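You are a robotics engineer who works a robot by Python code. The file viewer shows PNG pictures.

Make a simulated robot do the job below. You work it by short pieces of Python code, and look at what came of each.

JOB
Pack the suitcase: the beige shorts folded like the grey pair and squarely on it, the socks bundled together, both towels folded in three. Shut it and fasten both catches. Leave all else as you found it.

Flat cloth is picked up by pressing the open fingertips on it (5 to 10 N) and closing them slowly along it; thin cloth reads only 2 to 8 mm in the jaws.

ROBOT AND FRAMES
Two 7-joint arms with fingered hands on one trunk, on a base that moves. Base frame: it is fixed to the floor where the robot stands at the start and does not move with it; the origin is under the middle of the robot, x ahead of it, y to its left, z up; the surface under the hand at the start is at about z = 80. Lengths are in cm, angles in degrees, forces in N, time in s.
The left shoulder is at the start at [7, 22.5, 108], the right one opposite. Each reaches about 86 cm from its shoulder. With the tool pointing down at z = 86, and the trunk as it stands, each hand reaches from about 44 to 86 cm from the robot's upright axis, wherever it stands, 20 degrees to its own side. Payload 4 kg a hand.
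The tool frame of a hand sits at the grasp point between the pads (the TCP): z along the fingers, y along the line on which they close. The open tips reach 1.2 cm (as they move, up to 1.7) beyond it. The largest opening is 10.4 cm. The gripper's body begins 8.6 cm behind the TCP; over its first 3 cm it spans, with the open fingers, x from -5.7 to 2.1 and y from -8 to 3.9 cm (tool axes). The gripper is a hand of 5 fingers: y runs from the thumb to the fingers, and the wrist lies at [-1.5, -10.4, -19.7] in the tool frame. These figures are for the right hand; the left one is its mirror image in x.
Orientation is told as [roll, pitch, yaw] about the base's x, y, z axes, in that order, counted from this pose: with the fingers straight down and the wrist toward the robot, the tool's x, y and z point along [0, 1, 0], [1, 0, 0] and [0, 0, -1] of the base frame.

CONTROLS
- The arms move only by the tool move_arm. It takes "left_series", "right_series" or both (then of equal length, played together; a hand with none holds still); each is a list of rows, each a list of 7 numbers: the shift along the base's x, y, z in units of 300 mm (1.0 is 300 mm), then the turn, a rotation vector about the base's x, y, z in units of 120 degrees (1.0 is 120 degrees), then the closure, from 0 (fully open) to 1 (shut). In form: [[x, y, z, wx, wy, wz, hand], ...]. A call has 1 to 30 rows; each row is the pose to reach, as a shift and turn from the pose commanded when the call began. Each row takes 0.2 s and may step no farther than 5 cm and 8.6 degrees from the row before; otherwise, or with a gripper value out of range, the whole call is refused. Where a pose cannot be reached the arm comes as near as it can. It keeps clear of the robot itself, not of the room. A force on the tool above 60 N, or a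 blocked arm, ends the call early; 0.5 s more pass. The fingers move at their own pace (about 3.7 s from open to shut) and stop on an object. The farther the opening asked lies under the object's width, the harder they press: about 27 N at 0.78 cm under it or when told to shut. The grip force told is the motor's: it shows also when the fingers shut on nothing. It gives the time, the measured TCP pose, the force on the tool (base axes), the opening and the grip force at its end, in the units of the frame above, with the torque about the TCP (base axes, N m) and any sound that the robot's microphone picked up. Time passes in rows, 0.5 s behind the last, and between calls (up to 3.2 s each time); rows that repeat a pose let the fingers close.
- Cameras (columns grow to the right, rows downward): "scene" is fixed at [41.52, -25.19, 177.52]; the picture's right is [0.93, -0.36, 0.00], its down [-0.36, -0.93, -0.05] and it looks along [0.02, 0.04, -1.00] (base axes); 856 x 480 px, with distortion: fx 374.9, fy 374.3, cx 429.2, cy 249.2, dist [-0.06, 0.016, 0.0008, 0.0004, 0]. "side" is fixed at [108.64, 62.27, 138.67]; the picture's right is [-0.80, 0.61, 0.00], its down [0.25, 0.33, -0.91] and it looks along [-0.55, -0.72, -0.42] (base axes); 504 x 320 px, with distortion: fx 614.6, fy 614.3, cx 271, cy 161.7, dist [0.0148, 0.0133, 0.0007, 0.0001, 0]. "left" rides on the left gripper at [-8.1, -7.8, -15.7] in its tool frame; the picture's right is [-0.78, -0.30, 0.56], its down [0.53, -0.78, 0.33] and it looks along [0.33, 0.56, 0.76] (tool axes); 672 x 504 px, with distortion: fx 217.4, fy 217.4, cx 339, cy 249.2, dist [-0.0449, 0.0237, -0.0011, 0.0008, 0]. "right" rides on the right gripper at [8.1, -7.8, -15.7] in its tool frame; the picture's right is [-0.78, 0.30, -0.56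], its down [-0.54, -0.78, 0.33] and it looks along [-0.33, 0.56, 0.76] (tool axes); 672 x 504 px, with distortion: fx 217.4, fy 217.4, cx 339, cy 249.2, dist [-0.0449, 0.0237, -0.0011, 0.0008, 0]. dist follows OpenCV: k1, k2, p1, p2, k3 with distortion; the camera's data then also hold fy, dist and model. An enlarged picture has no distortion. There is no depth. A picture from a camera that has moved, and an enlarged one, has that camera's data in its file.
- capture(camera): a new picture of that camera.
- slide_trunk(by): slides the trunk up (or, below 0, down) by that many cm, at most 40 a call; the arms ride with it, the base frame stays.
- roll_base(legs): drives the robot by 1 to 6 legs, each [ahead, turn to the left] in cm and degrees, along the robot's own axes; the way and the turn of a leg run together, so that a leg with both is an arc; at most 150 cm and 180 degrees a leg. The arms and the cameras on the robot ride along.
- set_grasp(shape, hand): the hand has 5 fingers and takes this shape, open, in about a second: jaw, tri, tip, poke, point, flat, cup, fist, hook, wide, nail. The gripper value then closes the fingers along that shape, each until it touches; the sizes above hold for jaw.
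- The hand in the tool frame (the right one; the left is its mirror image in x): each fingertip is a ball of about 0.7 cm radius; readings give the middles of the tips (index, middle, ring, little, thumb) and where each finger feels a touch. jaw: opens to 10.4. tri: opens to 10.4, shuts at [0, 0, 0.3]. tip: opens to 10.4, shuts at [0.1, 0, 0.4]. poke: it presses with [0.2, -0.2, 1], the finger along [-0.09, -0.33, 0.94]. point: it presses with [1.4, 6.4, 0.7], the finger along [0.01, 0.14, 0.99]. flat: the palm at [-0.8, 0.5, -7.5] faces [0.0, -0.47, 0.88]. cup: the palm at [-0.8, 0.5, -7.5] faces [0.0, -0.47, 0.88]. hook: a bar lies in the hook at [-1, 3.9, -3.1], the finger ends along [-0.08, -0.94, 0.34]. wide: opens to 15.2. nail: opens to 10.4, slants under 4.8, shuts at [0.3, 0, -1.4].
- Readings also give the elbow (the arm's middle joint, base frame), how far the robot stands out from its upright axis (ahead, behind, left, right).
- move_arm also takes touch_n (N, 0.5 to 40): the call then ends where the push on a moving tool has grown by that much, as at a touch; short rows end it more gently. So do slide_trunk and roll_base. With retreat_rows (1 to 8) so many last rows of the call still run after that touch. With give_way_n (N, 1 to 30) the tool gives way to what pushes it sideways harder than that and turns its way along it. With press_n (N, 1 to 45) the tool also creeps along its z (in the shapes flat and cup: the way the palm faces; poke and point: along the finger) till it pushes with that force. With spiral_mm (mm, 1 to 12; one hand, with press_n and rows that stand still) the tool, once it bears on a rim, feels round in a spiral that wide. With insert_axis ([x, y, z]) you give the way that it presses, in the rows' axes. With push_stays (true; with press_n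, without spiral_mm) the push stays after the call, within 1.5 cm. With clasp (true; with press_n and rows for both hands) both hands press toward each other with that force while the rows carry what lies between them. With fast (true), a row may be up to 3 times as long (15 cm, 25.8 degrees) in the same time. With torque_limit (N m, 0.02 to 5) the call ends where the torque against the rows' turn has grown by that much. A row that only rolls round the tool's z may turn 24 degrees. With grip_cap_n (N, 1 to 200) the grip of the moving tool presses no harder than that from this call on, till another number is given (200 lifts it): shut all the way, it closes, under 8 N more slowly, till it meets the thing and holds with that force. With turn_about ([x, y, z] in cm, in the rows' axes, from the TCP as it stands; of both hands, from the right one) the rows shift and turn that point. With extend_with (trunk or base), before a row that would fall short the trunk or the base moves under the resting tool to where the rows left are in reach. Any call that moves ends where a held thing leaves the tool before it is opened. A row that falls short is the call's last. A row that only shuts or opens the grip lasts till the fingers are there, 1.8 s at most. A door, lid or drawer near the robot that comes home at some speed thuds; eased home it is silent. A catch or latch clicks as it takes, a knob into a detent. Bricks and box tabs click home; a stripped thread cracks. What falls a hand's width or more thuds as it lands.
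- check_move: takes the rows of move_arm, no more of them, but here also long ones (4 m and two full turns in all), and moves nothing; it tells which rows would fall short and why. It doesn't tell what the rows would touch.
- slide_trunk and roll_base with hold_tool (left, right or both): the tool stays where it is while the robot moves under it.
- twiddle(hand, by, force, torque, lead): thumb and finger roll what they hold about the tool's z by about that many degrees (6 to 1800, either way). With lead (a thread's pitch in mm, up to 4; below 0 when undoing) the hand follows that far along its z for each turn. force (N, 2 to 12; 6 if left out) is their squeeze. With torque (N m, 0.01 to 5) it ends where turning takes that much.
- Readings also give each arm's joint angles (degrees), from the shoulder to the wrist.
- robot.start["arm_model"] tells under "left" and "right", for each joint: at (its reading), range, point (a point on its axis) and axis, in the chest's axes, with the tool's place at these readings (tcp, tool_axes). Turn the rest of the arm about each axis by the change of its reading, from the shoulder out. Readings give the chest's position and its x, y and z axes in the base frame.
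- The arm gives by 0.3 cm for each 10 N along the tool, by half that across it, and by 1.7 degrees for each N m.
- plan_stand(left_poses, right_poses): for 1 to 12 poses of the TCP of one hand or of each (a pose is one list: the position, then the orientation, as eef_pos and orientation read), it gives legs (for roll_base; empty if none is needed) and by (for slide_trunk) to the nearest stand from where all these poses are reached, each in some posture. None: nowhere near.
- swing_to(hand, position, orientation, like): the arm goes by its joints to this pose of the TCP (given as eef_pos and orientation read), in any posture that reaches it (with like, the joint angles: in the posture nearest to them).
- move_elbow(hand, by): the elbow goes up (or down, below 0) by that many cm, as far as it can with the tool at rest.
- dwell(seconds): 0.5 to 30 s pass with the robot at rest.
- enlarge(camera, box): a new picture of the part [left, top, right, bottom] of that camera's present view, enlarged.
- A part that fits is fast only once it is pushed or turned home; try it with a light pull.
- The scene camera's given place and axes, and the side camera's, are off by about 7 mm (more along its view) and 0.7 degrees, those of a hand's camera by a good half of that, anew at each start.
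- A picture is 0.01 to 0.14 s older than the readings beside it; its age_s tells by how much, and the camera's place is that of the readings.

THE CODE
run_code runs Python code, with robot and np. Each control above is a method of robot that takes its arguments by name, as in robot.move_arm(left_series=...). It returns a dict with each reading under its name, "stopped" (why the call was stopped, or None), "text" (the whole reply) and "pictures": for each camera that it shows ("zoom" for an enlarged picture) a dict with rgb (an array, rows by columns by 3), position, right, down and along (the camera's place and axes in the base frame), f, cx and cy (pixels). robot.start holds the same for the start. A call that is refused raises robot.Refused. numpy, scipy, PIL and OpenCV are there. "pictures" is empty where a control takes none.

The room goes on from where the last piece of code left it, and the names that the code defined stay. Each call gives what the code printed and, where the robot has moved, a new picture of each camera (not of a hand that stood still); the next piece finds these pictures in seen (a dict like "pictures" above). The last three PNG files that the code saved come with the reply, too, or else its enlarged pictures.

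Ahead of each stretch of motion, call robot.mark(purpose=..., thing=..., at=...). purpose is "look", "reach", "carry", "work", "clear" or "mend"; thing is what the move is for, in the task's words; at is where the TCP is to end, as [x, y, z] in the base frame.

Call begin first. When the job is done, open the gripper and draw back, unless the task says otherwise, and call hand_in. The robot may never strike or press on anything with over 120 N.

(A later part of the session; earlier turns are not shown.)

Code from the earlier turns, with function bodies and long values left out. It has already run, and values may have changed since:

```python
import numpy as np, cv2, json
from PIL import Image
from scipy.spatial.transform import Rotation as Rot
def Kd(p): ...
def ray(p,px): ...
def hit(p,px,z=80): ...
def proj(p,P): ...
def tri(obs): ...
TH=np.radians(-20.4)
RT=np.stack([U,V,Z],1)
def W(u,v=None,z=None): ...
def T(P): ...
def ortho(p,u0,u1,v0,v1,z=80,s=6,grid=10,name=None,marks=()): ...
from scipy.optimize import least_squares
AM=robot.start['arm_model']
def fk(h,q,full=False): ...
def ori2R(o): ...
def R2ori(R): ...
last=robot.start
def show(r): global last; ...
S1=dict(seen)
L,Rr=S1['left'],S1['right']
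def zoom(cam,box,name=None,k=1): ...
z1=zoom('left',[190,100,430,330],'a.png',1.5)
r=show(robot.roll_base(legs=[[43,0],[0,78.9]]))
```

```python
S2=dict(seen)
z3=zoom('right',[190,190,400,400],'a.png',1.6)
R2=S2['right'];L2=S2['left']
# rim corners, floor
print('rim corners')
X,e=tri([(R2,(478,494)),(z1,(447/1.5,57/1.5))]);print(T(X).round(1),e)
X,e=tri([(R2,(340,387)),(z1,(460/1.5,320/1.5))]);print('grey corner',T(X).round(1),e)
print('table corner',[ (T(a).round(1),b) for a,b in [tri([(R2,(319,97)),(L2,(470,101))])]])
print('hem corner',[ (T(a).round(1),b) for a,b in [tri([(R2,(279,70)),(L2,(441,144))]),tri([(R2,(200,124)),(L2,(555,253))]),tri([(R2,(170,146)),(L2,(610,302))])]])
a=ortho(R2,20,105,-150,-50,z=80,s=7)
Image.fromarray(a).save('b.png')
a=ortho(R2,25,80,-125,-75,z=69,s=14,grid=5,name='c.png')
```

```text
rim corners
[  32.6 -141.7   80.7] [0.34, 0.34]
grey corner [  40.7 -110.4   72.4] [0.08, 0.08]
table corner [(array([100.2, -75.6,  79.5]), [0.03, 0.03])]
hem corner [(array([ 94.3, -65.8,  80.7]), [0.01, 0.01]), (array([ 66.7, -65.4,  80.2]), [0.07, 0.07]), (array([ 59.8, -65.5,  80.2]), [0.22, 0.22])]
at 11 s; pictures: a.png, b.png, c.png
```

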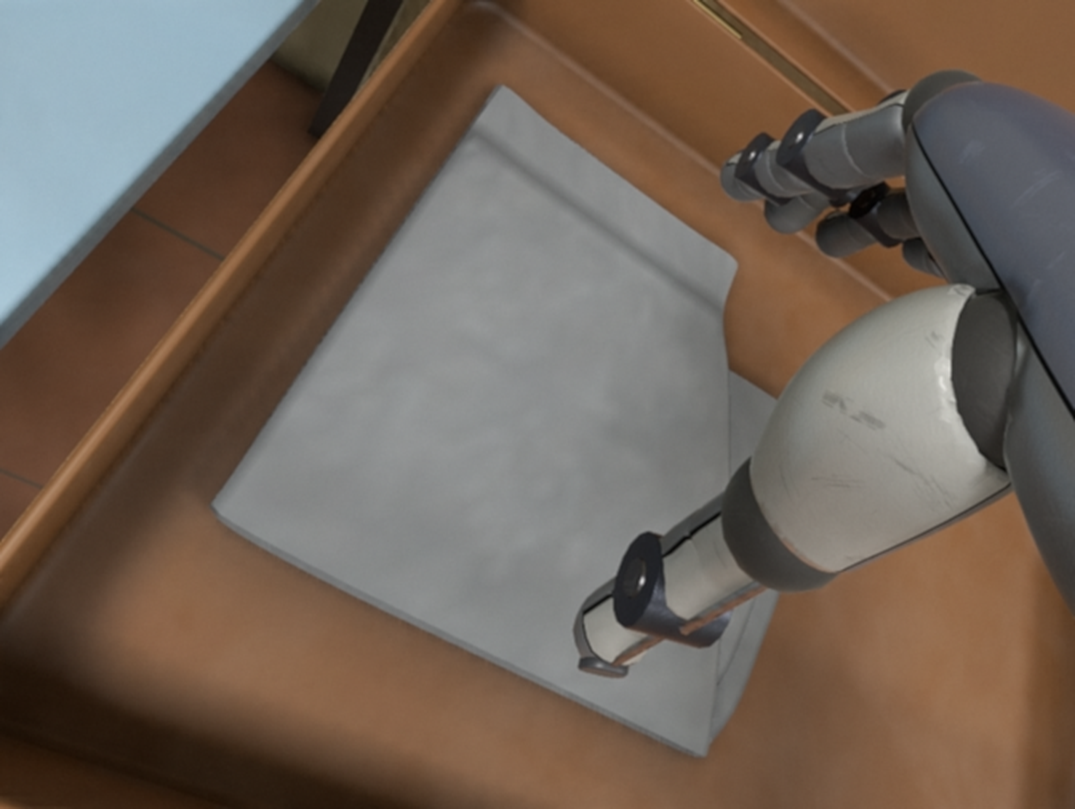

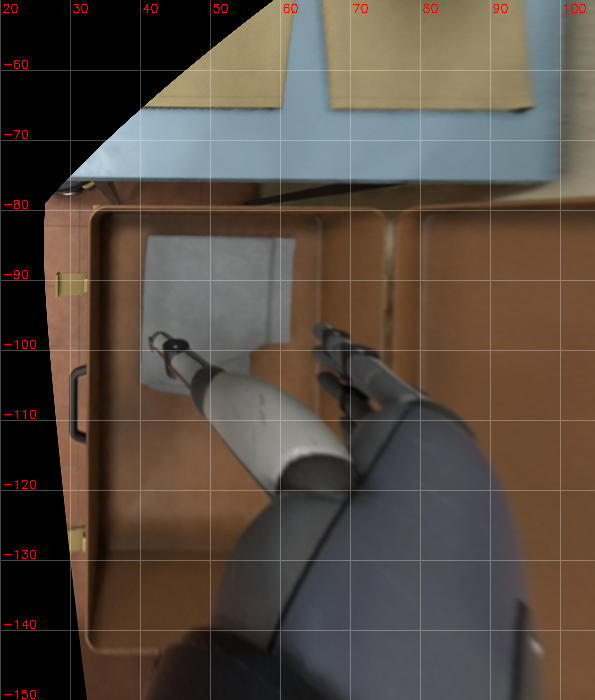

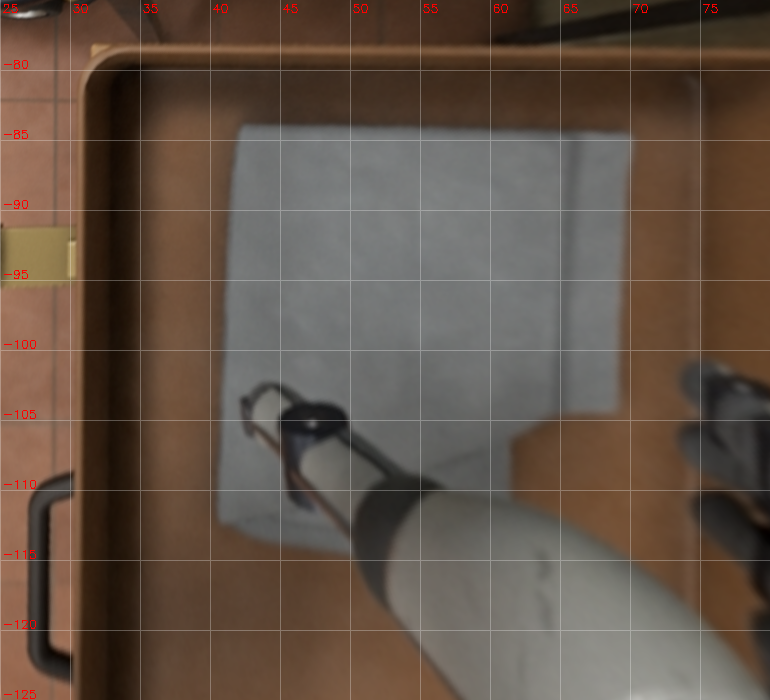

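```python
from scipy.spatial.transform import Slerp
def RotT(o): return RT@ori2R(o)   # orientation given in table axes -> base matrix
def cur(h,r=None):
    r=r or last
    return np.array(r[h+'_eef_pos'],float),ori2R(r[h+'_orientation'])
def curT(h):
    p,R=cur(h);return T(p),R2ori(RT.T@R)
CL={'left':0.0,'right':0.0}
def asR(o):
    o=np.array(o,float)
    return RT@o if o.shape==(3,3) else RotT(o)
def build(paths,step=3.5,ang=6.5,ns=None,start=None):
    """paths: hand -> list of (posT, oriT, closure); same count for both hands; rows along straight pieces"""
    hs=list(paths);n=len(paths[hs[0]]);out={h:[] for h in hs}
    st={h:(start[h] if start and h in start else cur(h)) for h in hs}
    prev={h:(st[h][0],st[h][1],CL[h]) for h in hs}
    for i in range(n):
        tg={};k=1
        for h in hs:
            p,o,c=paths[h][i]
            P=prev[h][0] if p is None else W(p);R=prev[h][1] if o is None else asR(o);c=prev[h][2] if c is None else c
            tg[h]=(P,R,c)
            k=max(k,int(np.ceil(np.linalg.norm(P-prev[h][0])/step-1e-6)),int(np.ceil(np.degrees(Rot.from_matrix(R@prev[h][1].T).magnitude())/ang-1e-6)))
        if ns and ns[i]: k=max(k,ns[i])
        for h in hs:
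            P,R,c=tg[h];p0,R0_,c0=prev[h];rv=Rot.from_matrix(R@R0_.T).as_rotvec()
            for j in range(1,k+1):
                t=j/k;Pj=p0+(P-p0)*t;Rj=Rot.from_rotvec(rv*t).as_matrix()@R0_
                w=np.degrees(Rot.from_matrix(Rj@st[h][1].T).as_rotvec())/120
                out[h].append([float(x) for x in list((Pj-st[h][0])/30)+list(w)+[np.clip(c0+(c-c0)*t,0,1)]])
            prev[h]=tg[h]
    return out
def go(left=None,right=None,step=3.5,ang=6.5,ns=None,check=False,quiet=False,**kw):
    paths={h:p for h,p in (('left',left),('right',right)) if p is not None}
    rows=build(paths,step,ang,ns)
    n=len(next(iter(rows.values())))
    if check:
        if n>30:
            idx=np.unique(np.round(np.linspace(0,n-1,30)).astype(int));rows={h:[v[i] for i in idx] for h,v in rows.items()}
        r=robot.check_move(**{h+'_series':v for h,v in rows.items()});print(n,'rows:',r['text']);return r
    assert n<=30,'%d rows'%n
    r=robot.move_arm(**{h+'_series':v for h,v in rows.items()},**kw)
    for h,v in rows.items(): CL[h]=v[-1][6]
    if quiet:
        global last;last=r
    else: show(r)
    extra=[l for l in r['text'].split('\n') if not any(l.startswith(k) for k in ('left_','right_','time_s','trunk tr','robot x','stands out','chest'))]
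    if extra: print(' >>',' | '.join(extra))
    return r
def mark(purpose,thing,at): robot.mark(purpose=purpose,thing=thing,at=[float(x) for x in W(at)])
# own IK, for planning stands
def ik(h,pT,oT,base,zc=108,q0=None,tries=6):
    bu,bv,hd=base;Rb=Rot.from_euler('z',hd,degrees=True).as_matrix()
    P=Rb.T@(np.array(pT,float)-[bu,bv,zc]);o=np.array(oT,float);R=Rb.T@(o if o.shape==(3,3) else ori2R(o))
    rg=np.array(AM[h]['range']);best=None;rs=np.random.RandomState(0)
    nom=np.array([40,45,-30,80,40,-30,10.])
    for t in range(tries):
        s=(np.array(q0,float) if q0 is not None else nom) if t==0 else rg[:,0]+(rg[:,1]-rg[:,0])*rs.uniform(.2,.8,7)
        s=np.clip(s,rg[:,0]+4,rg[:,1]-4)
        def f(q):
            p,A=fk(h,q);return np.r_[p-P,20*Rot.from_matrix(A@R.T).as_rotvec(),0.0008*(q-s)]
        so=least_squares(f,s,bounds=(rg[:,0]+3,rg[:,1]-3),max_nfev=60)
        e=np.linalg.norm(so.fun[:6])
        if best is None or e<best[0]: best=(e,so.x)
        if e<0.1: break
    p,A,pts=fk(h,best[1],True)
    return round(best[0],2),best[1].round(0),(Rb@pts[3]+[bu,bv,zc]).round(0)
for bu in (-10,-14):
  for zc in (108,118):
    print(bu,zc)
    for p in [(33,-62,81),(33,-62,92),(44,-62,109),(69,-62,84)]: print('  R',p,ik('right',p,[0,0,0],(bu,-43,0),zc))
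    for p in [(44.5,-22,81),(58,-22,84)]: print('  L',p,ik('left',p,[0,0,0],(bu,-43,0),zc))
```

```text
-10 108
  R (33, -62, 81) (np.float64(0.0), array([ 30.,  48., -40., 138.,  29., -97.,  58.]), array([ 10., -89.,  89.]))
  R (33, -62, 92) (np.float64(0.0), array([  52.,   47.,  -38.,  140.,   50., -110.,   62.]), array([ 16., -89.,  95.]))
  R (44, -62, 109) (np.float64(0.0), array([  87.,   38.,  -46.,  105.,   63., -112.,   50.]), array([ 24., -85., 108.]))
  R (69, -62, 84) (np.float64(0.0), array([ 73.,  11., -44.,  39.,  35., -65.,  17.]), array([ 29., -71., 100.]))
  L (44.5, -22, 81) (np.float64(0.0), array([ 39.,  42., -38., 115.,  33., -88.,  45.]), array([14.,  0., 89.]))
  L (58, -22, 84) (np.float64(0.0), array([ 57.,  29., -43.,  83.,  35., -81.,  32.]), array([22., -5., 93.]))
-10 118
  R (33, -62, 81) (np.float64(0.0), array([ 11.,  42., -37., 130.,  13., -83.,  51.]), array([  3., -87.,  94.]))
  R (33, -62, 92) (np.float64(0.0), array([ 31.,  48., -39., 139.,  31., -98.,  58.]), array([ 10., -89.,  99.]))
  R (44, -62, 109) (np.float64(0.0), array([  67.,   38.,  -40.,  114.,   51., -109.,   49.]), array([ 22., -85., 109.]))
  R (69, -62, 84) (np.float64(0.0), array([ 68.,   7., -45.,  26.,  35., -51.,  15.]), array([ 28., -68., 107.]))
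  L (44.5, -22, 81) (np.float64(0.0), array([ 27.,  38., -38., 108.,  22., -76.,  42.]), array([10., -1., 95.]))
  L (58, -22, 84) (np.float64(0.0), array([ 47.,  27., -41.,  77.,  29., -70.,  31.]), array([20., -7., 99.]))
-14 108
  R (33, -62, 81) (np.float64(0.0), array([ 33.,  45., -40., 130.,  30., -94.,  54.]), array([  8., -88.,  89.]))
  R (33, -62, 92) (np.float64(0.0), array([  53.,   45.,  -38.,  132.,   47., -108.,   57.]), array([ 13., -88.,  95.]))
  R (44, -62, 109) (np.float64(0.0), array([  84.,   32.,  -42.,   97.,   55., -112.,   42.]), array([ 22., -82., 107.]))
  R (69, -62, 84) (np.float64(1.17), array([ 84.,   1., -63.,   7.,  59., -48.,   7.]), array([ 26., -64., 106.]))
  L (44.5, -22, 81) (np.float64(0.0), array([ 43.,  38., -39., 106.,  33., -86.,  41.]), array([12., -1., 89.]))
  L (58, -22, 84) (np.float64(0.0), array([ 61.,  24., -43.,  70.,  35., -76.,  27.]), array([21., -8., 95.]))
-14 118
  R (33, -62, 81) (np.float64(0.0), array([ 17.,  40., -37., 123.,  16., -81.,  48.]), array([  2., -86.,  93.]))
  R (33, -62, 92) (np.float64(0.0), array([ 35.,  45., -39., 131.,  31., -96.,  53.]), array([  8., -88.,  99.]))
  R (44, -62, 109) (np.float64(0.0), array([  69.,   35.,  -40.,  105.,   47., -106.,   43.]), array([ 20., -83., 109.]))
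  R (69, -62, 84) (np.float64(2.32), array([ 76.,   1., -69.,   7.,  62., -37.,   9.]), array([ 25., -64., 110.]))
  L (44.5, -22, 81) (np.float64(0.0), array([ 32.,  35., -39.,  99.,  24., -73.,  39.]), array([ 9., -3., 95.]))
  L (58, -22, 84) (np.float64(0.0), array([ 53.,  22., -43.,  64.,  30., -65.,  26.]), array([ 19.,  -9., 101.]))
at 11 s; pictures: none, as the robot has not moved
```

```python
mark('reach','beige shorts',(33.5,-62,85))
r=show(robot.roll_base(legs=[[-18,0]]))
S3=dict(seen)
go(left=[((45.3,-22.3,86),(0,0,0),0.42)],right=[((33.8,-62,86),(0,0,0),0.42)],check=True)
```

```text
t=12.8 stop=None
 left T=[ 49.5 -44.7 102.5] oriT=[-0.  -0.1 -0.1] F=[-0.2 -1.7  0.3] gap=10.36 grip=0.1 q=[94.6, 11.4, -70.7, 85.6, 57.1, -97.9, 66.4]
 right T=[ 28.  -90.6  96.8] oriT=[ 0.1  0.  -0. ] F=[ 1.4 -0.8 -0.1] gap=10.36 grip=0.1 q=[40.8, 123.9, -44.5, 121.4, 107.4, -41.8, 8.3]
 base T=[ -9.6 -42.7] head=0.0 chest z=107.95
9 rows: every row is in reach
left fingertips at the last pose, as now bent (base frame): [[40.0, -39.3, 85.6], [40.7, -37.8, 85.5], [41.4, -36.2, 85.9], [41.7, -34.7, 87.8], [29.3, -34.7, 85.7]]
right fingertips at the last pose, as now bent (base frame): [[15.8, -71.4, 85.7], [15.3, -73.0, 85.6], [14.7, -74.6, 86.0], [14.0, -75.9, 87.9], [4.7, -67.9, 85.8]]
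at 13 s; pictures: scene, right, left, side
```

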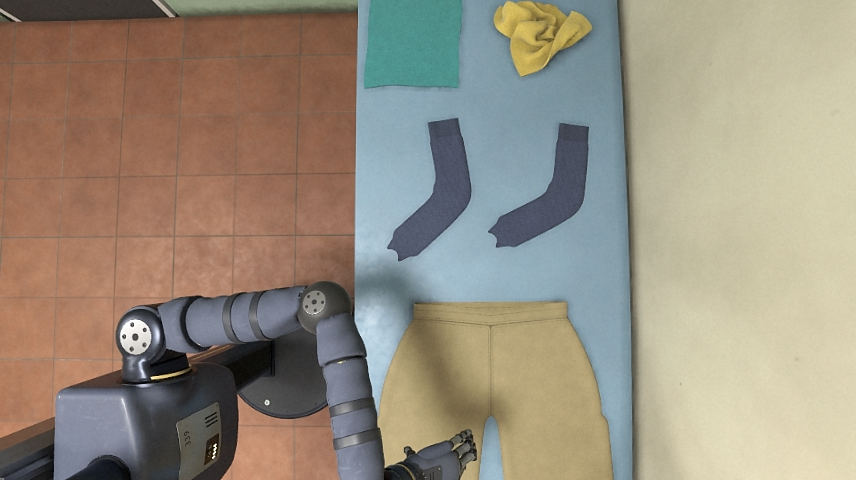

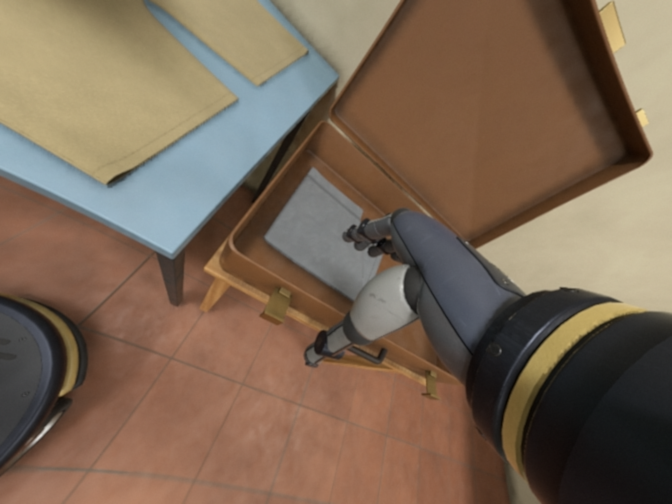

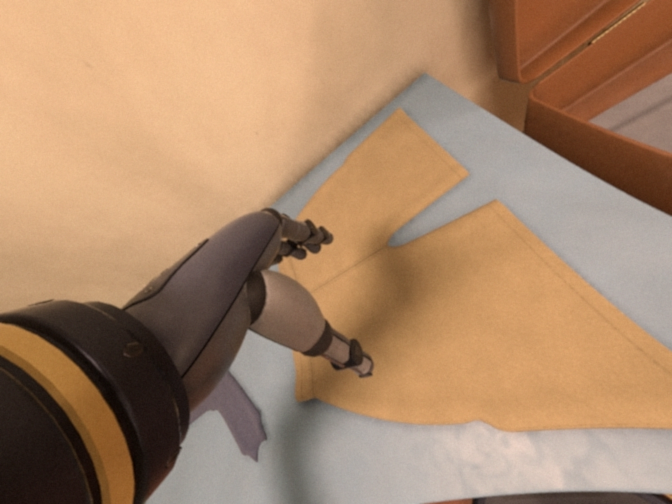

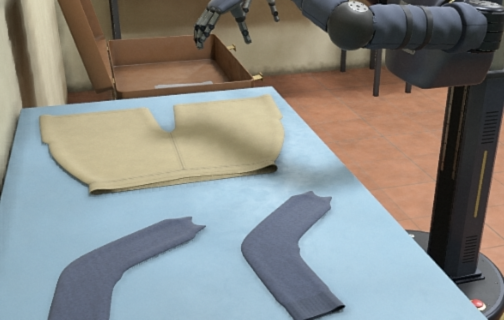

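```python
R3=S3['right'];L3=S3['left']
for n,a,b in [('grey waist L',(285,212),(313,167)),('grey fold L',(210,322),(264,237)),('lid corner L',(302,148),(333,117))]:
    X,e=tri([(R2,a),(R3,b)]);print(n,T(X).round(1),e)
a=ortho(R3,22,72,-80,-12,z=80.5,s=10,grid=5)
b=ortho(L3,22,72,-80,-12,z=80.5,s=10,grid=5)
Image.fromarray(np.hstack([a,b])).save('a.png')
z4=zoom('right',[220,250,340,340],'b.png',1.3)
z5=zoom('right',[552,0,672,180],'c.png',1.3)
```

```text
grey waist L [ 38.3 -82.5 112.5] [0.0, 0.0]
grey fold L [ 38.3 -82.5 112.5] [0.0, 0.0]
lid corner L [ 38.3 -82.5 112.5] [0.0, 0.0]
at 13 s; pictures: a.png, b.png, c.png
```

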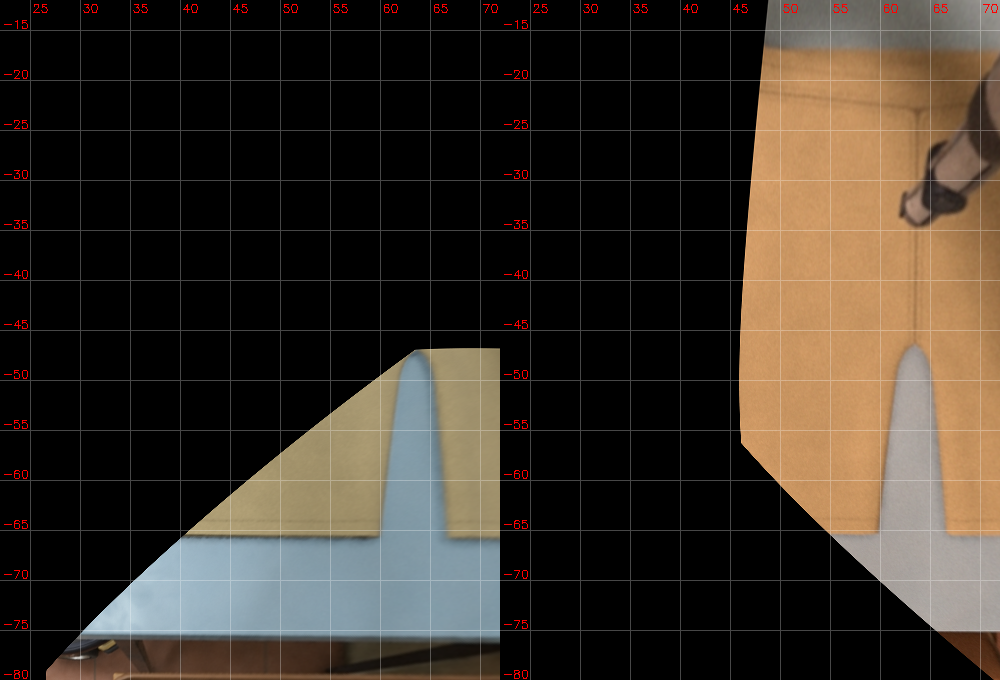

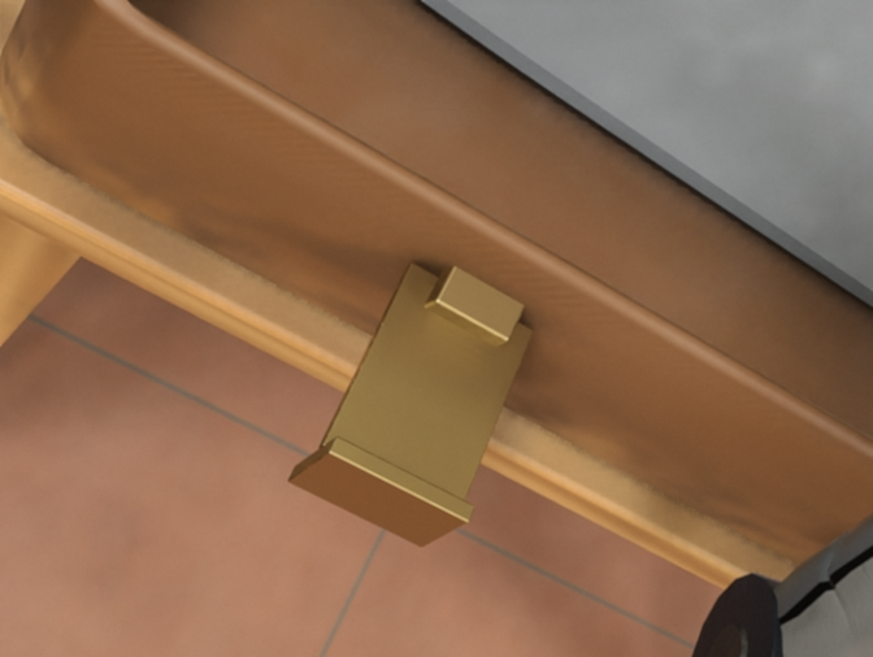

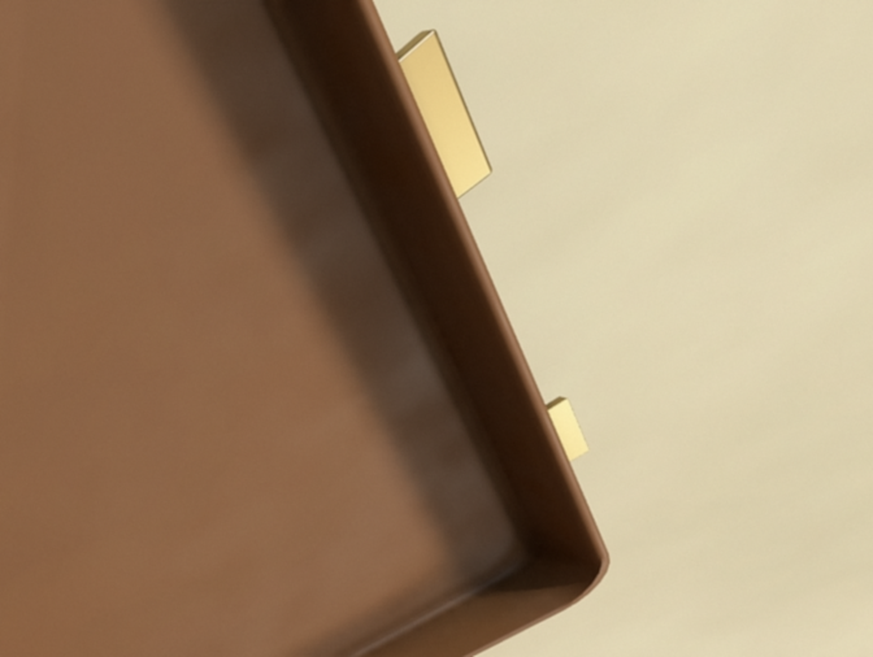

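```python
def cap(*cams):
    return {c:robot.capture(camera=c)['pictures'][c] for c in (cams or ('scene','side','left','right'))}
S3=cap();R3=S3['right'];L3=S3['left']
for n,a,b in [('grey waist L',(285,212),(313,167)),('grey fold L',(210,322),(264,237)),('lid corner L',(302,148),(333,117))]:
    X,e=tri([(R2,a),(R3,b)]);print(n,T(X).round(1),e)
a=ortho(R3,22,72,-80,-12,z=80.5,s=10,grid=5)
b=ortho(L3,22,72,-80,-12,z=80.5,s=10,grid=5)
Image.fromarray(np.hstack([a,b])).save('a.png')
z6=zoom('right',[70,130,190,220],'b.png',1.3)
z7=zoom('left',[260,350,380,440],'c.png',1.3)
```

```text
grey waist L [ 68.6 -84.7  71.1] [0.07, 0.07]
grey fold L [ 42.1 -84.   71.4] [0.03, 0.03]
lid corner L [ 77.3 -80.8  81. ] [0.69, 0.69]
at 13 s; pictures: a.png, b.png, c.png
```

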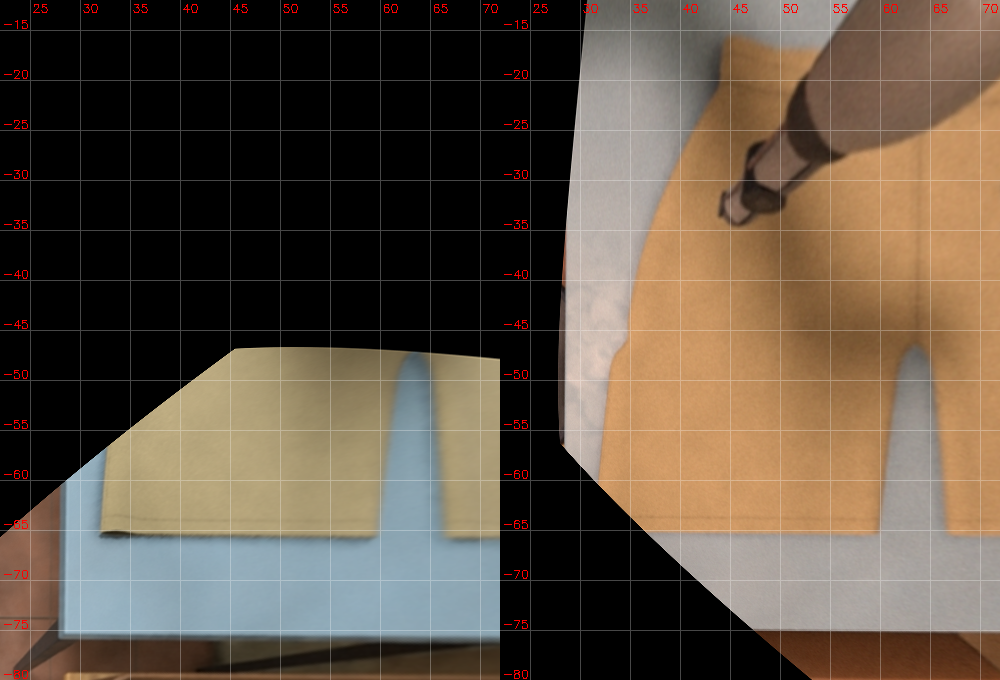

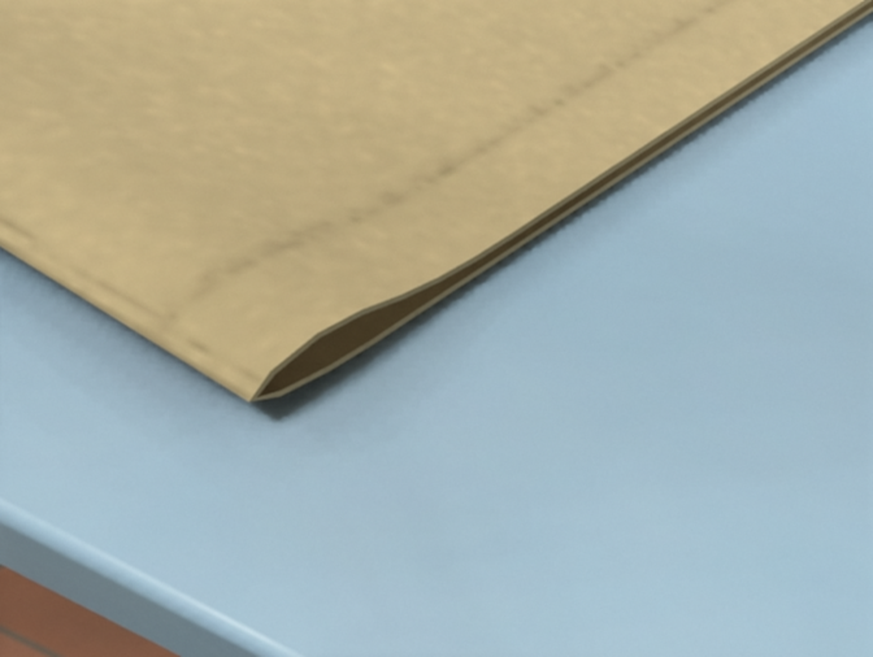

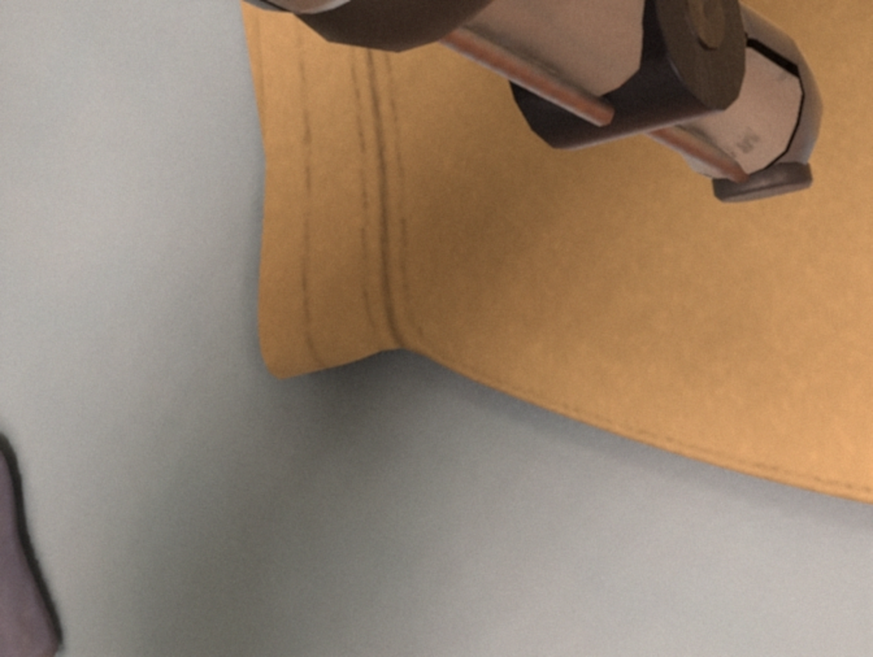

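```python
mark('reach','beige shorts',(34.2,-62.5,85))
r=go(left=[((45.7,-21.3,85),(0,0,0),0.46)],right=[((34.2,-62.5,85),(0,0,0),0.46)],step=3)
print(r['left_fingertips'],r['right_fingertips'],r['left_elbow'],r['right_elbow'])
```

```text
t=15.7 stop=None
 left T=[ 45.8 -21.3  84.9] oriT=[ 0.   0.  -0.2] F=[0.7 0.1 0.2] gap=5.68 grip=0.1 q=[72.1, 54.4, -74.1, 114.6, 49.3, -76.0, 60.8]
 right T=[ 34.3 -62.5  85. ] oriT=[-0.1  0.  -0.2] F=[1.2 0.1 1.4] gap=5.6 grip=0.2 q=[-48.6, 133.3, 34.7, 138.1, 48.2, -55.7, 103.3]
 base T=[ -9.6 -42.7] head=0.0 chest z=107.86
 >> left joints allow a turn about the tool's z of: [210.0, -120.0] | right joints allow a turn about the tool's z of: [60.0, -50.0]
[[-0.65, 3.5, 0.43], [1.08, 3.51, 0.41], [2.7, 3.64, 0.0], [4.22, 3.84, -1.17], [-0.03, -3.64, 0.27]] [[0.6, 3.54, 0.44], [-1.09, 3.55, 0.43], [-2.67, 3.66, 0.02], [-4.28, 3.78, -1.12], [0.01, -3.62, 0.27]] [18.3, -0.9, 102.0] [-15.8, -88.4, 122.2]
at 16 s; pictures: scene, right, left, side
```

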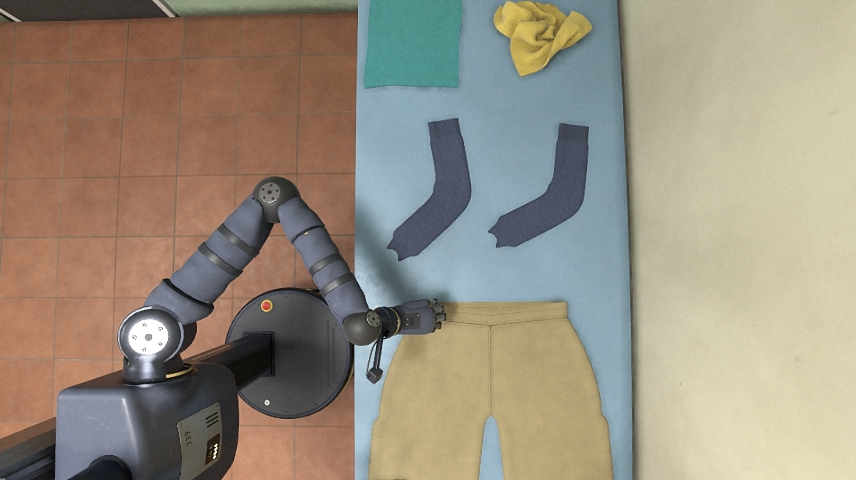

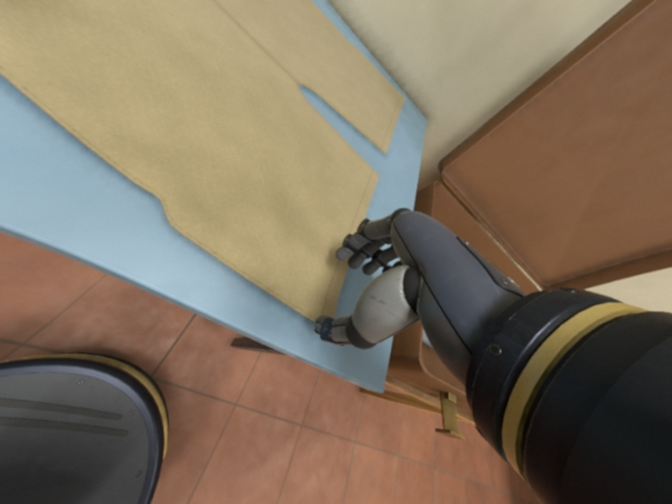

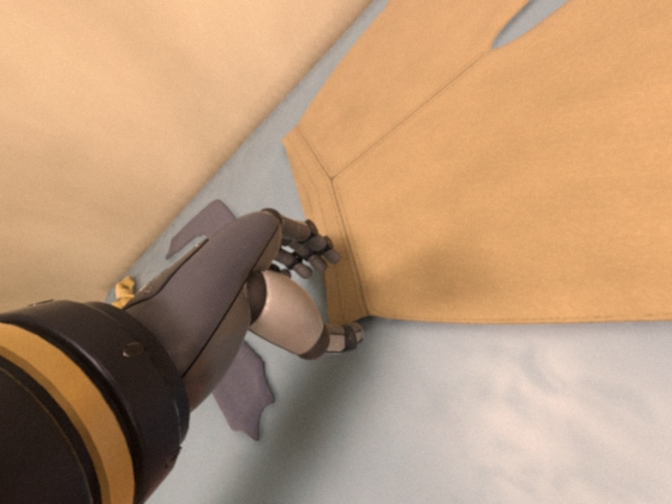

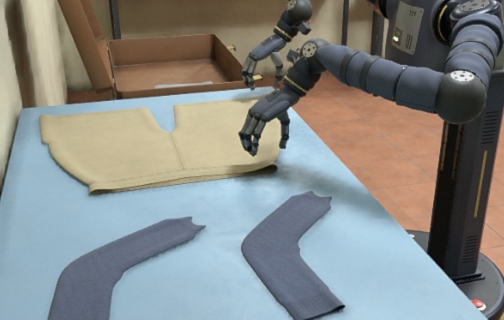

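```python
def tipsT(h,r=None):
    r=r or last;p,R=cur(h,r);return T(p+np.array(r[h+'_fingertips'])@R.T)
S4=cap()
a=ortho(S4['right'],26,46,-72,-52,z=80.6,s=24,grid=2,marks=tipsT('right'))
b=ortho(S4['left'],36,56,-32,-12,z=81.1,s=24,grid=2,marks=tipsT('left'))
Image.fromarray(np.hstack([a,b])).save('a.png')
print(tipsT('left').round(1),tipsT('right').round(1))
go(left=[((45.7,-21.3,81),None,None),((47,-21.3,90),None,None),((60,-21.3,98),None,None),((58,-21.3,83),None,None)],
   right=[((34.2,-62.5,81),None,None),((37,-62.5,95),None,None),((60,-62.5,109),None,None),((69,-62.5,83),None,None)],check=True)
```

```text
[[ 49.3 -22.   84.5]
 [ 49.3 -20.2  84.5]
 [ 49.4 -18.6  84.9]
 [ 49.6 -17.1  86.1]
 [ 42.1 -21.3  84.6]] [[ 37.8 -61.9  84.5]
 [ 37.8 -63.6  84.5]
 [ 37.9 -65.2  84.9]
 [ 38.1 -66.8  86.1]
 [ 30.7 -62.5  84.7]]
23 rows: right hand would fall short: row 15, 16, 17, 18, 19, 20, 21, 22, 23 (row 15: joint 1, 2 at its end (1 is at the shoulder); short by 2.1 cm and 0.0 degrees; another posture of the arm reaches the last pose; with extend_with the robot looks for a place from which the rows are in reach)
left fingertips at the last pose, as now bent (base frame): [[50.1, -42.0, 82.6], [50.7, -40.4, 82.6], [51.3, -38.9, 83.0], [52.1, -37.5, 84.2], [43.6, -38.9, 82.7]]
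right fingertips at the last pose, as now bent (base frame): [[46.4, -83.3, 82.6], [45.8, -84.8, 82.6], [45.4, -86.4, 83.0], [45.0, -88.0, 84.2], [39.5, -81.3, 82.7]]
at 16 s; pictures: scene, side, a.png
```

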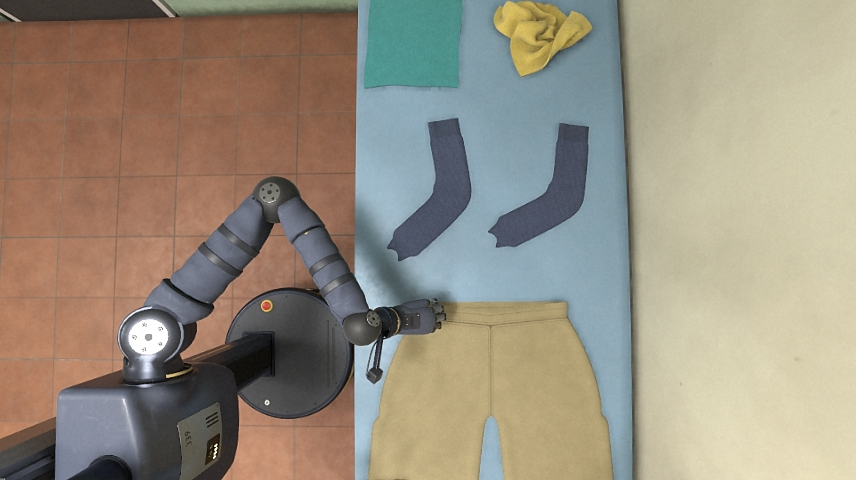

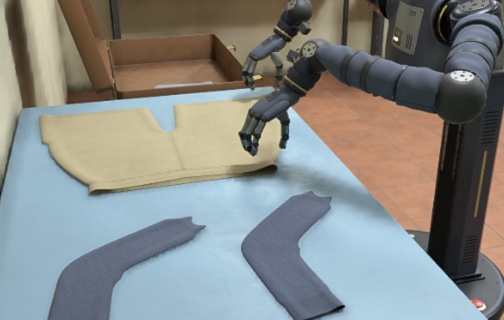

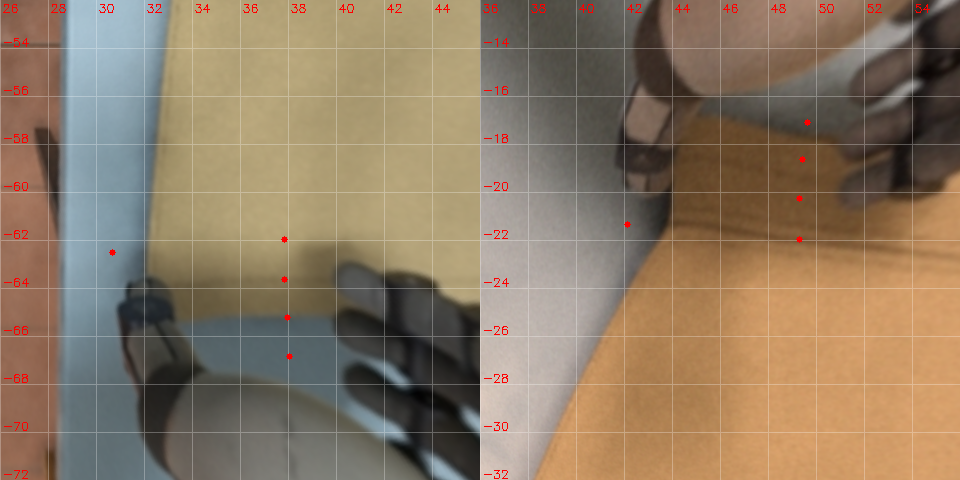

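```python
def baseT(r=None):
    r=r or last;b=r['robot x, y, heading'];t=T([b[0],b[1],0]);return (t[0],t[1],b[2]-np.degrees(TH))
def fkT(h,q,base=None,zc=None):
    bu,bv,hd=base or baseT();zc=zc or last['chest position'][2];Rb=Rot.from_euler('z',hd,degrees=True).as_matrix()
    p,A,pts=fk(h,q,True);return Rb@p+[bu,bv,zc],Rb@A,[Rb@x+[bu,bv,zc] for x in pts]
q0=np.array(last['right_joint angles'])
for s in ([40,48,-42,136,32,-97,58],[70,62,-75,136,45,-80,80],[90,62,-95,136,50,-70,90]):
    e,q1,el=ik('right',(34.2,-62.5,85),(0,0,0),baseT(),q0=s)
    print(e,q1,el)
    for t in np.linspace(0,1,7):
        p,A,pts=fkT('right',q0+(q1-q0)*t);print('   ',p.round(1),R2ori(A).round(0),pts[3].round(0))
```

```text
0.0 [ 39.  51. -40. 138.  38. -99.  59.] [ 12. -90.  92.]
    [ 34.3 -62.5  85. ] [-0.  0. -0.] [ 16. -88. 122.]
    [ 35.8 -73.3  88.1] [ -5.  -6. -12.] [  8. -93. 121.]
    [ 34.3 -80.   88.5] [ -5.  -8. -22.] [  2. -97. 116.]
    [ 32.6 -81.6  86.5] [ -3.  -5. -26.] [ -0. -98. 109.]
    [ 32.5 -78.2  84.1] [ -1.  -2. -24.] [  1. -97. 101.]
    [ 33.5 -71.4  83.3] [  1.   1. -15.] [  5. -95.  95.]
    [ 34.5 -62.9  85. ] [-0. -0. -0.] [ 12. -90.  92.]
0.0 [ 71.  62. -77. 138.  46. -84.  76.] [ 14. -93. 103.]
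    [ 34.3 -62.5  85. ] [-0.  0. -0.] [ 16. -88. 122.]
    [ 35.3 -74.4  88.3] [ -4.  -6. -15.] [  8. -93. 122.]
    [ 33.4 -80.9  88.4] [ -1.  -6. -27.] [  1. -96. 118.]
    [ 32.  -81.1  86.1] [  3.  -3. -31.] [ -1. -98. 112.]
    [ 32.4 -76.2  83.9] [  7.   1. -26.] [  1. -98. 105.]
    [ 33.5 -69.   83.5] [  7.   2. -15.] [  6. -96. 102.]
    [ 34.2 -62.5  84.7] [ 1.  0. -0.] [ 14. -93. 103.]
0.0 [ 91.  62. -99. 138.  47. -77.  82.] [ 15. -93. 108.]
    [ 34.3 -62.5  85. ] [-0.  0. -0.] [ 16. -88. 122.]
    [ 35.2 -75.3  88.5] [ -3.  -6. -17.] [  7. -93. 123.]
    [ 33.  -81.5  88.3] [  1.  -6. -29.] [ -0. -96. 119.]
    [ 31.9 -80.4  85.6] [  8.  -1. -33.] [ -2. -98. 112.]
    [ 32.8 -74.1  83.7] [ 12.   3. -26.] [  1. -98. 106.]
    [ 33.9 -66.7  83.7] [ 10.   3. -13.] [  8. -96. 104.]
    [ 34.5 -62.4  84.9] [-0. -0.  0.] [ 15. -93. 108.]
at 16 s; pictures: none, as the robot has not moved
```

```python
def swing(h,pT,oT,like=None):
    kw={} if like is None else {'like':[float(x) for x in like]}
    return show(robot.swing_to(hand=h,position=[float(x) for x in W(pT)],orientation=[float(x) for x in R2ori(asR(oT))],**kw))
mark('reach','beige shorts',(34.2,-62.5,87))
r=swing('right',(34.2,-62.5,87),(0,0,0),[66,60,-68,138,46,-88,72])
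go(left=[((45.7,-21.3,81),None,None),((47,-21.3,90),None,None),((60,-21.3,98),None,None),((58,-21.3,83),None,None)],
   right=[((34.2,-62.5,81),None,None),((37,-62.5,95),None,None),((60,-62.5,109),None,None),((69,-62.5,83),None,None)],check=True)
```

```text
t=19.9 stop=None
 left T=[ 45.8 -21.3  84.9] oriT=[ 0.   0.  -0.1] F=[-1.1 -0.2  0.5] gap=5.68 grip=0.1 q=[72.1, 54.3, -74.1, 114.5, 49.3, -76.1, 60.8]
 right T=[ 34.2 -62.5  87. ] oriT=[-0.2 -0.  -0.3] F=[ 0.9 -1.  -0.2] gap=5.68 grip=0.1 q=[65.0, 60.1, -65.2, 138.6, 48.3, -90.2, 71.7]
 base T=[ -9.6 -42.7] head=0.0 chest z=107.93
23 rows: every row is in reach
left fingertips at the last pose, as now bent (base frame): [[50.0, -42.0, 82.6], [50.6, -40.4, 82.6], [51.3, -38.9, 83.0], [52.0, -37.5, 84.2], [43.6, -38.9, 82.7]]
right fingertips at the last pose, as now bent (base frame): [[46.4, -83.3, 82.6], [45.8, -84.9, 82.6], [45.3, -86.4, 83.0], [44.9, -88.0, 84.2], [39.5, -81.4, 82.7]]
at 20 s; pictures: scene, right, side
```

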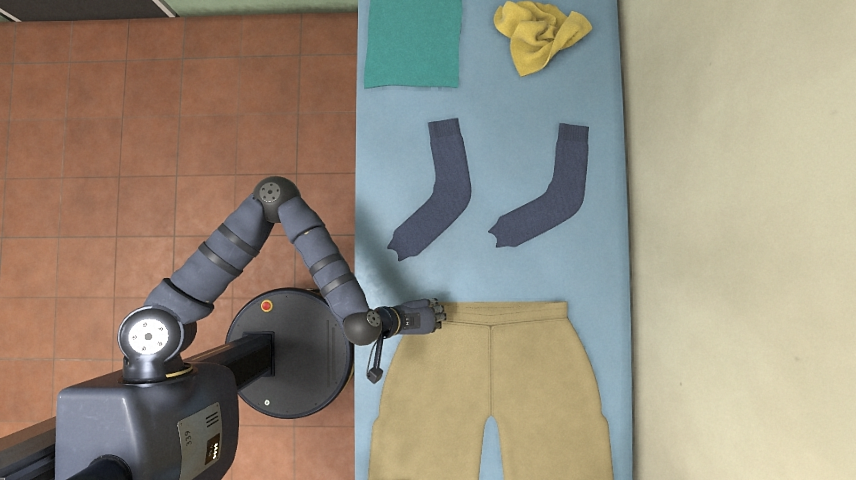

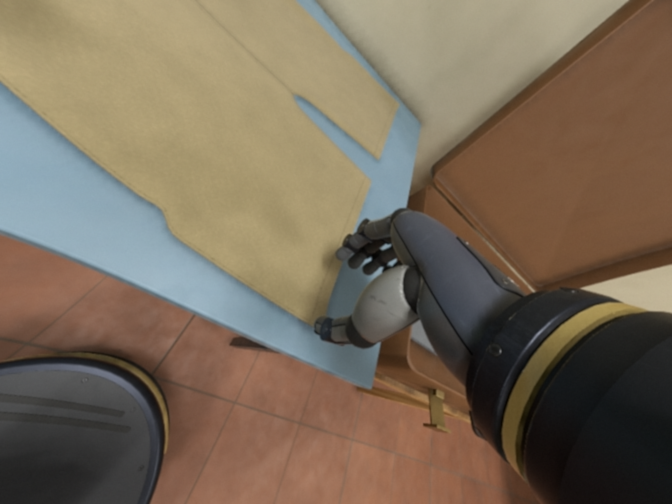

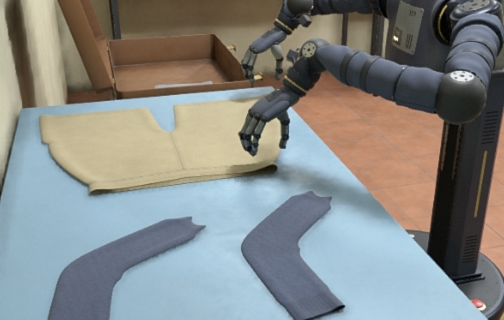

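```python
mark('reach','beige shorts',(34.2,-62.5,81.2))
r=go(left=[((45.7,-21.3,82.4),(0,-3.5,0),0.46)],right=[((34.2,-62.5,82.4),(0,-3.5,0),0.46)],step=1.6)
r=go(left=[(None,None,None)],right=[(None,None,None)],ns=[8],press_n=6)
print(tipsT('left').round(2),tipsT('right').round(2))
print([ (k,v) for k,v in r.items() if 'touch' in k or 'feel' in k])
za=zoom('right',[250,200,430,380],'a.png');zb=zoom('left',[250,200,430,380],'b.png')
```

```text
t=21.0 stop=None
 left T=[ 45.7 -21.3  82.4] oriT=[-0.1 -3.2 -0.1] F=[-0.7 -1.2  0.5] gap=5.68 grip=0.2 q=[68.1, 55.3, -75.4, 116.3, 41.8, -72.4, 64.2]
 right T=[ 34.2 -62.5  82.4] oriT=[ 0.1 -3.4  0.2] F=[ 0.8  0.1 -0.3] gap=5.68 grip=0.1 q=[57.0, 61.6, -69.5, 139.4, 34.5, -83.8, 74.1]
 base T=[ -9.6 -42.7] head=0.0 chest z=107.93
 >> left joints allow a turn about the tool's z of: [210.0, -120.0] | right joints allow a turn about the tool's z of: [90.0, -250.0]
t=23.1 stop=None
 left T=[ 45.7 -21.3  81.4] oriT=[-0.2 -3.1 -0.1] F=[-0.2 -1.4  5.9] gap=5.68 grip=0.1 q=[66.9, 55.0, -75.7, 115.5, 40.8, -71.3, 64.4]
 right T=[ 34.2 -62.5  81.4] oriT=[ 0.1 -3.3  0.2] F=[ 0.6 -0.5  4.4] gap=5.6 grip=0.0 q=[55.6, 61.4, -70.2, 138.6, 32.8, -82.7, 74.3]
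 base T=[ -9.6 -42.7] head=0.0 chest z=107.93
 >> left joints allow a turn about the tool's z of: [210.0, -120.0] | right joints allow a turn about the tool's z of: [90.0, -250.0]
[[ 49.25 -21.97  81.17]
 [ 49.27 -20.24  81.19]
 [ 49.38 -18.62  81.6 ]
 [ 49.52 -17.1   82.77]
 [ 42.12 -21.34  80.94]] [[ 37.78 -61.87  81.16]
 [ 37.8  -63.56  81.16]
 [ 37.89 -65.14  81.58]
 [ 37.95 -66.75  82.72]
 [ 30.72 -62.5   80.89]]
[('left_touch', [None, None, None, None, [-0.29, -4.03, 1.2]]), ('right_touch', [None, None, None, None, [0.29, -3.92, 1.17]])]
at 23 s; pictures: scene, right, left, side, a.png, b.png
```

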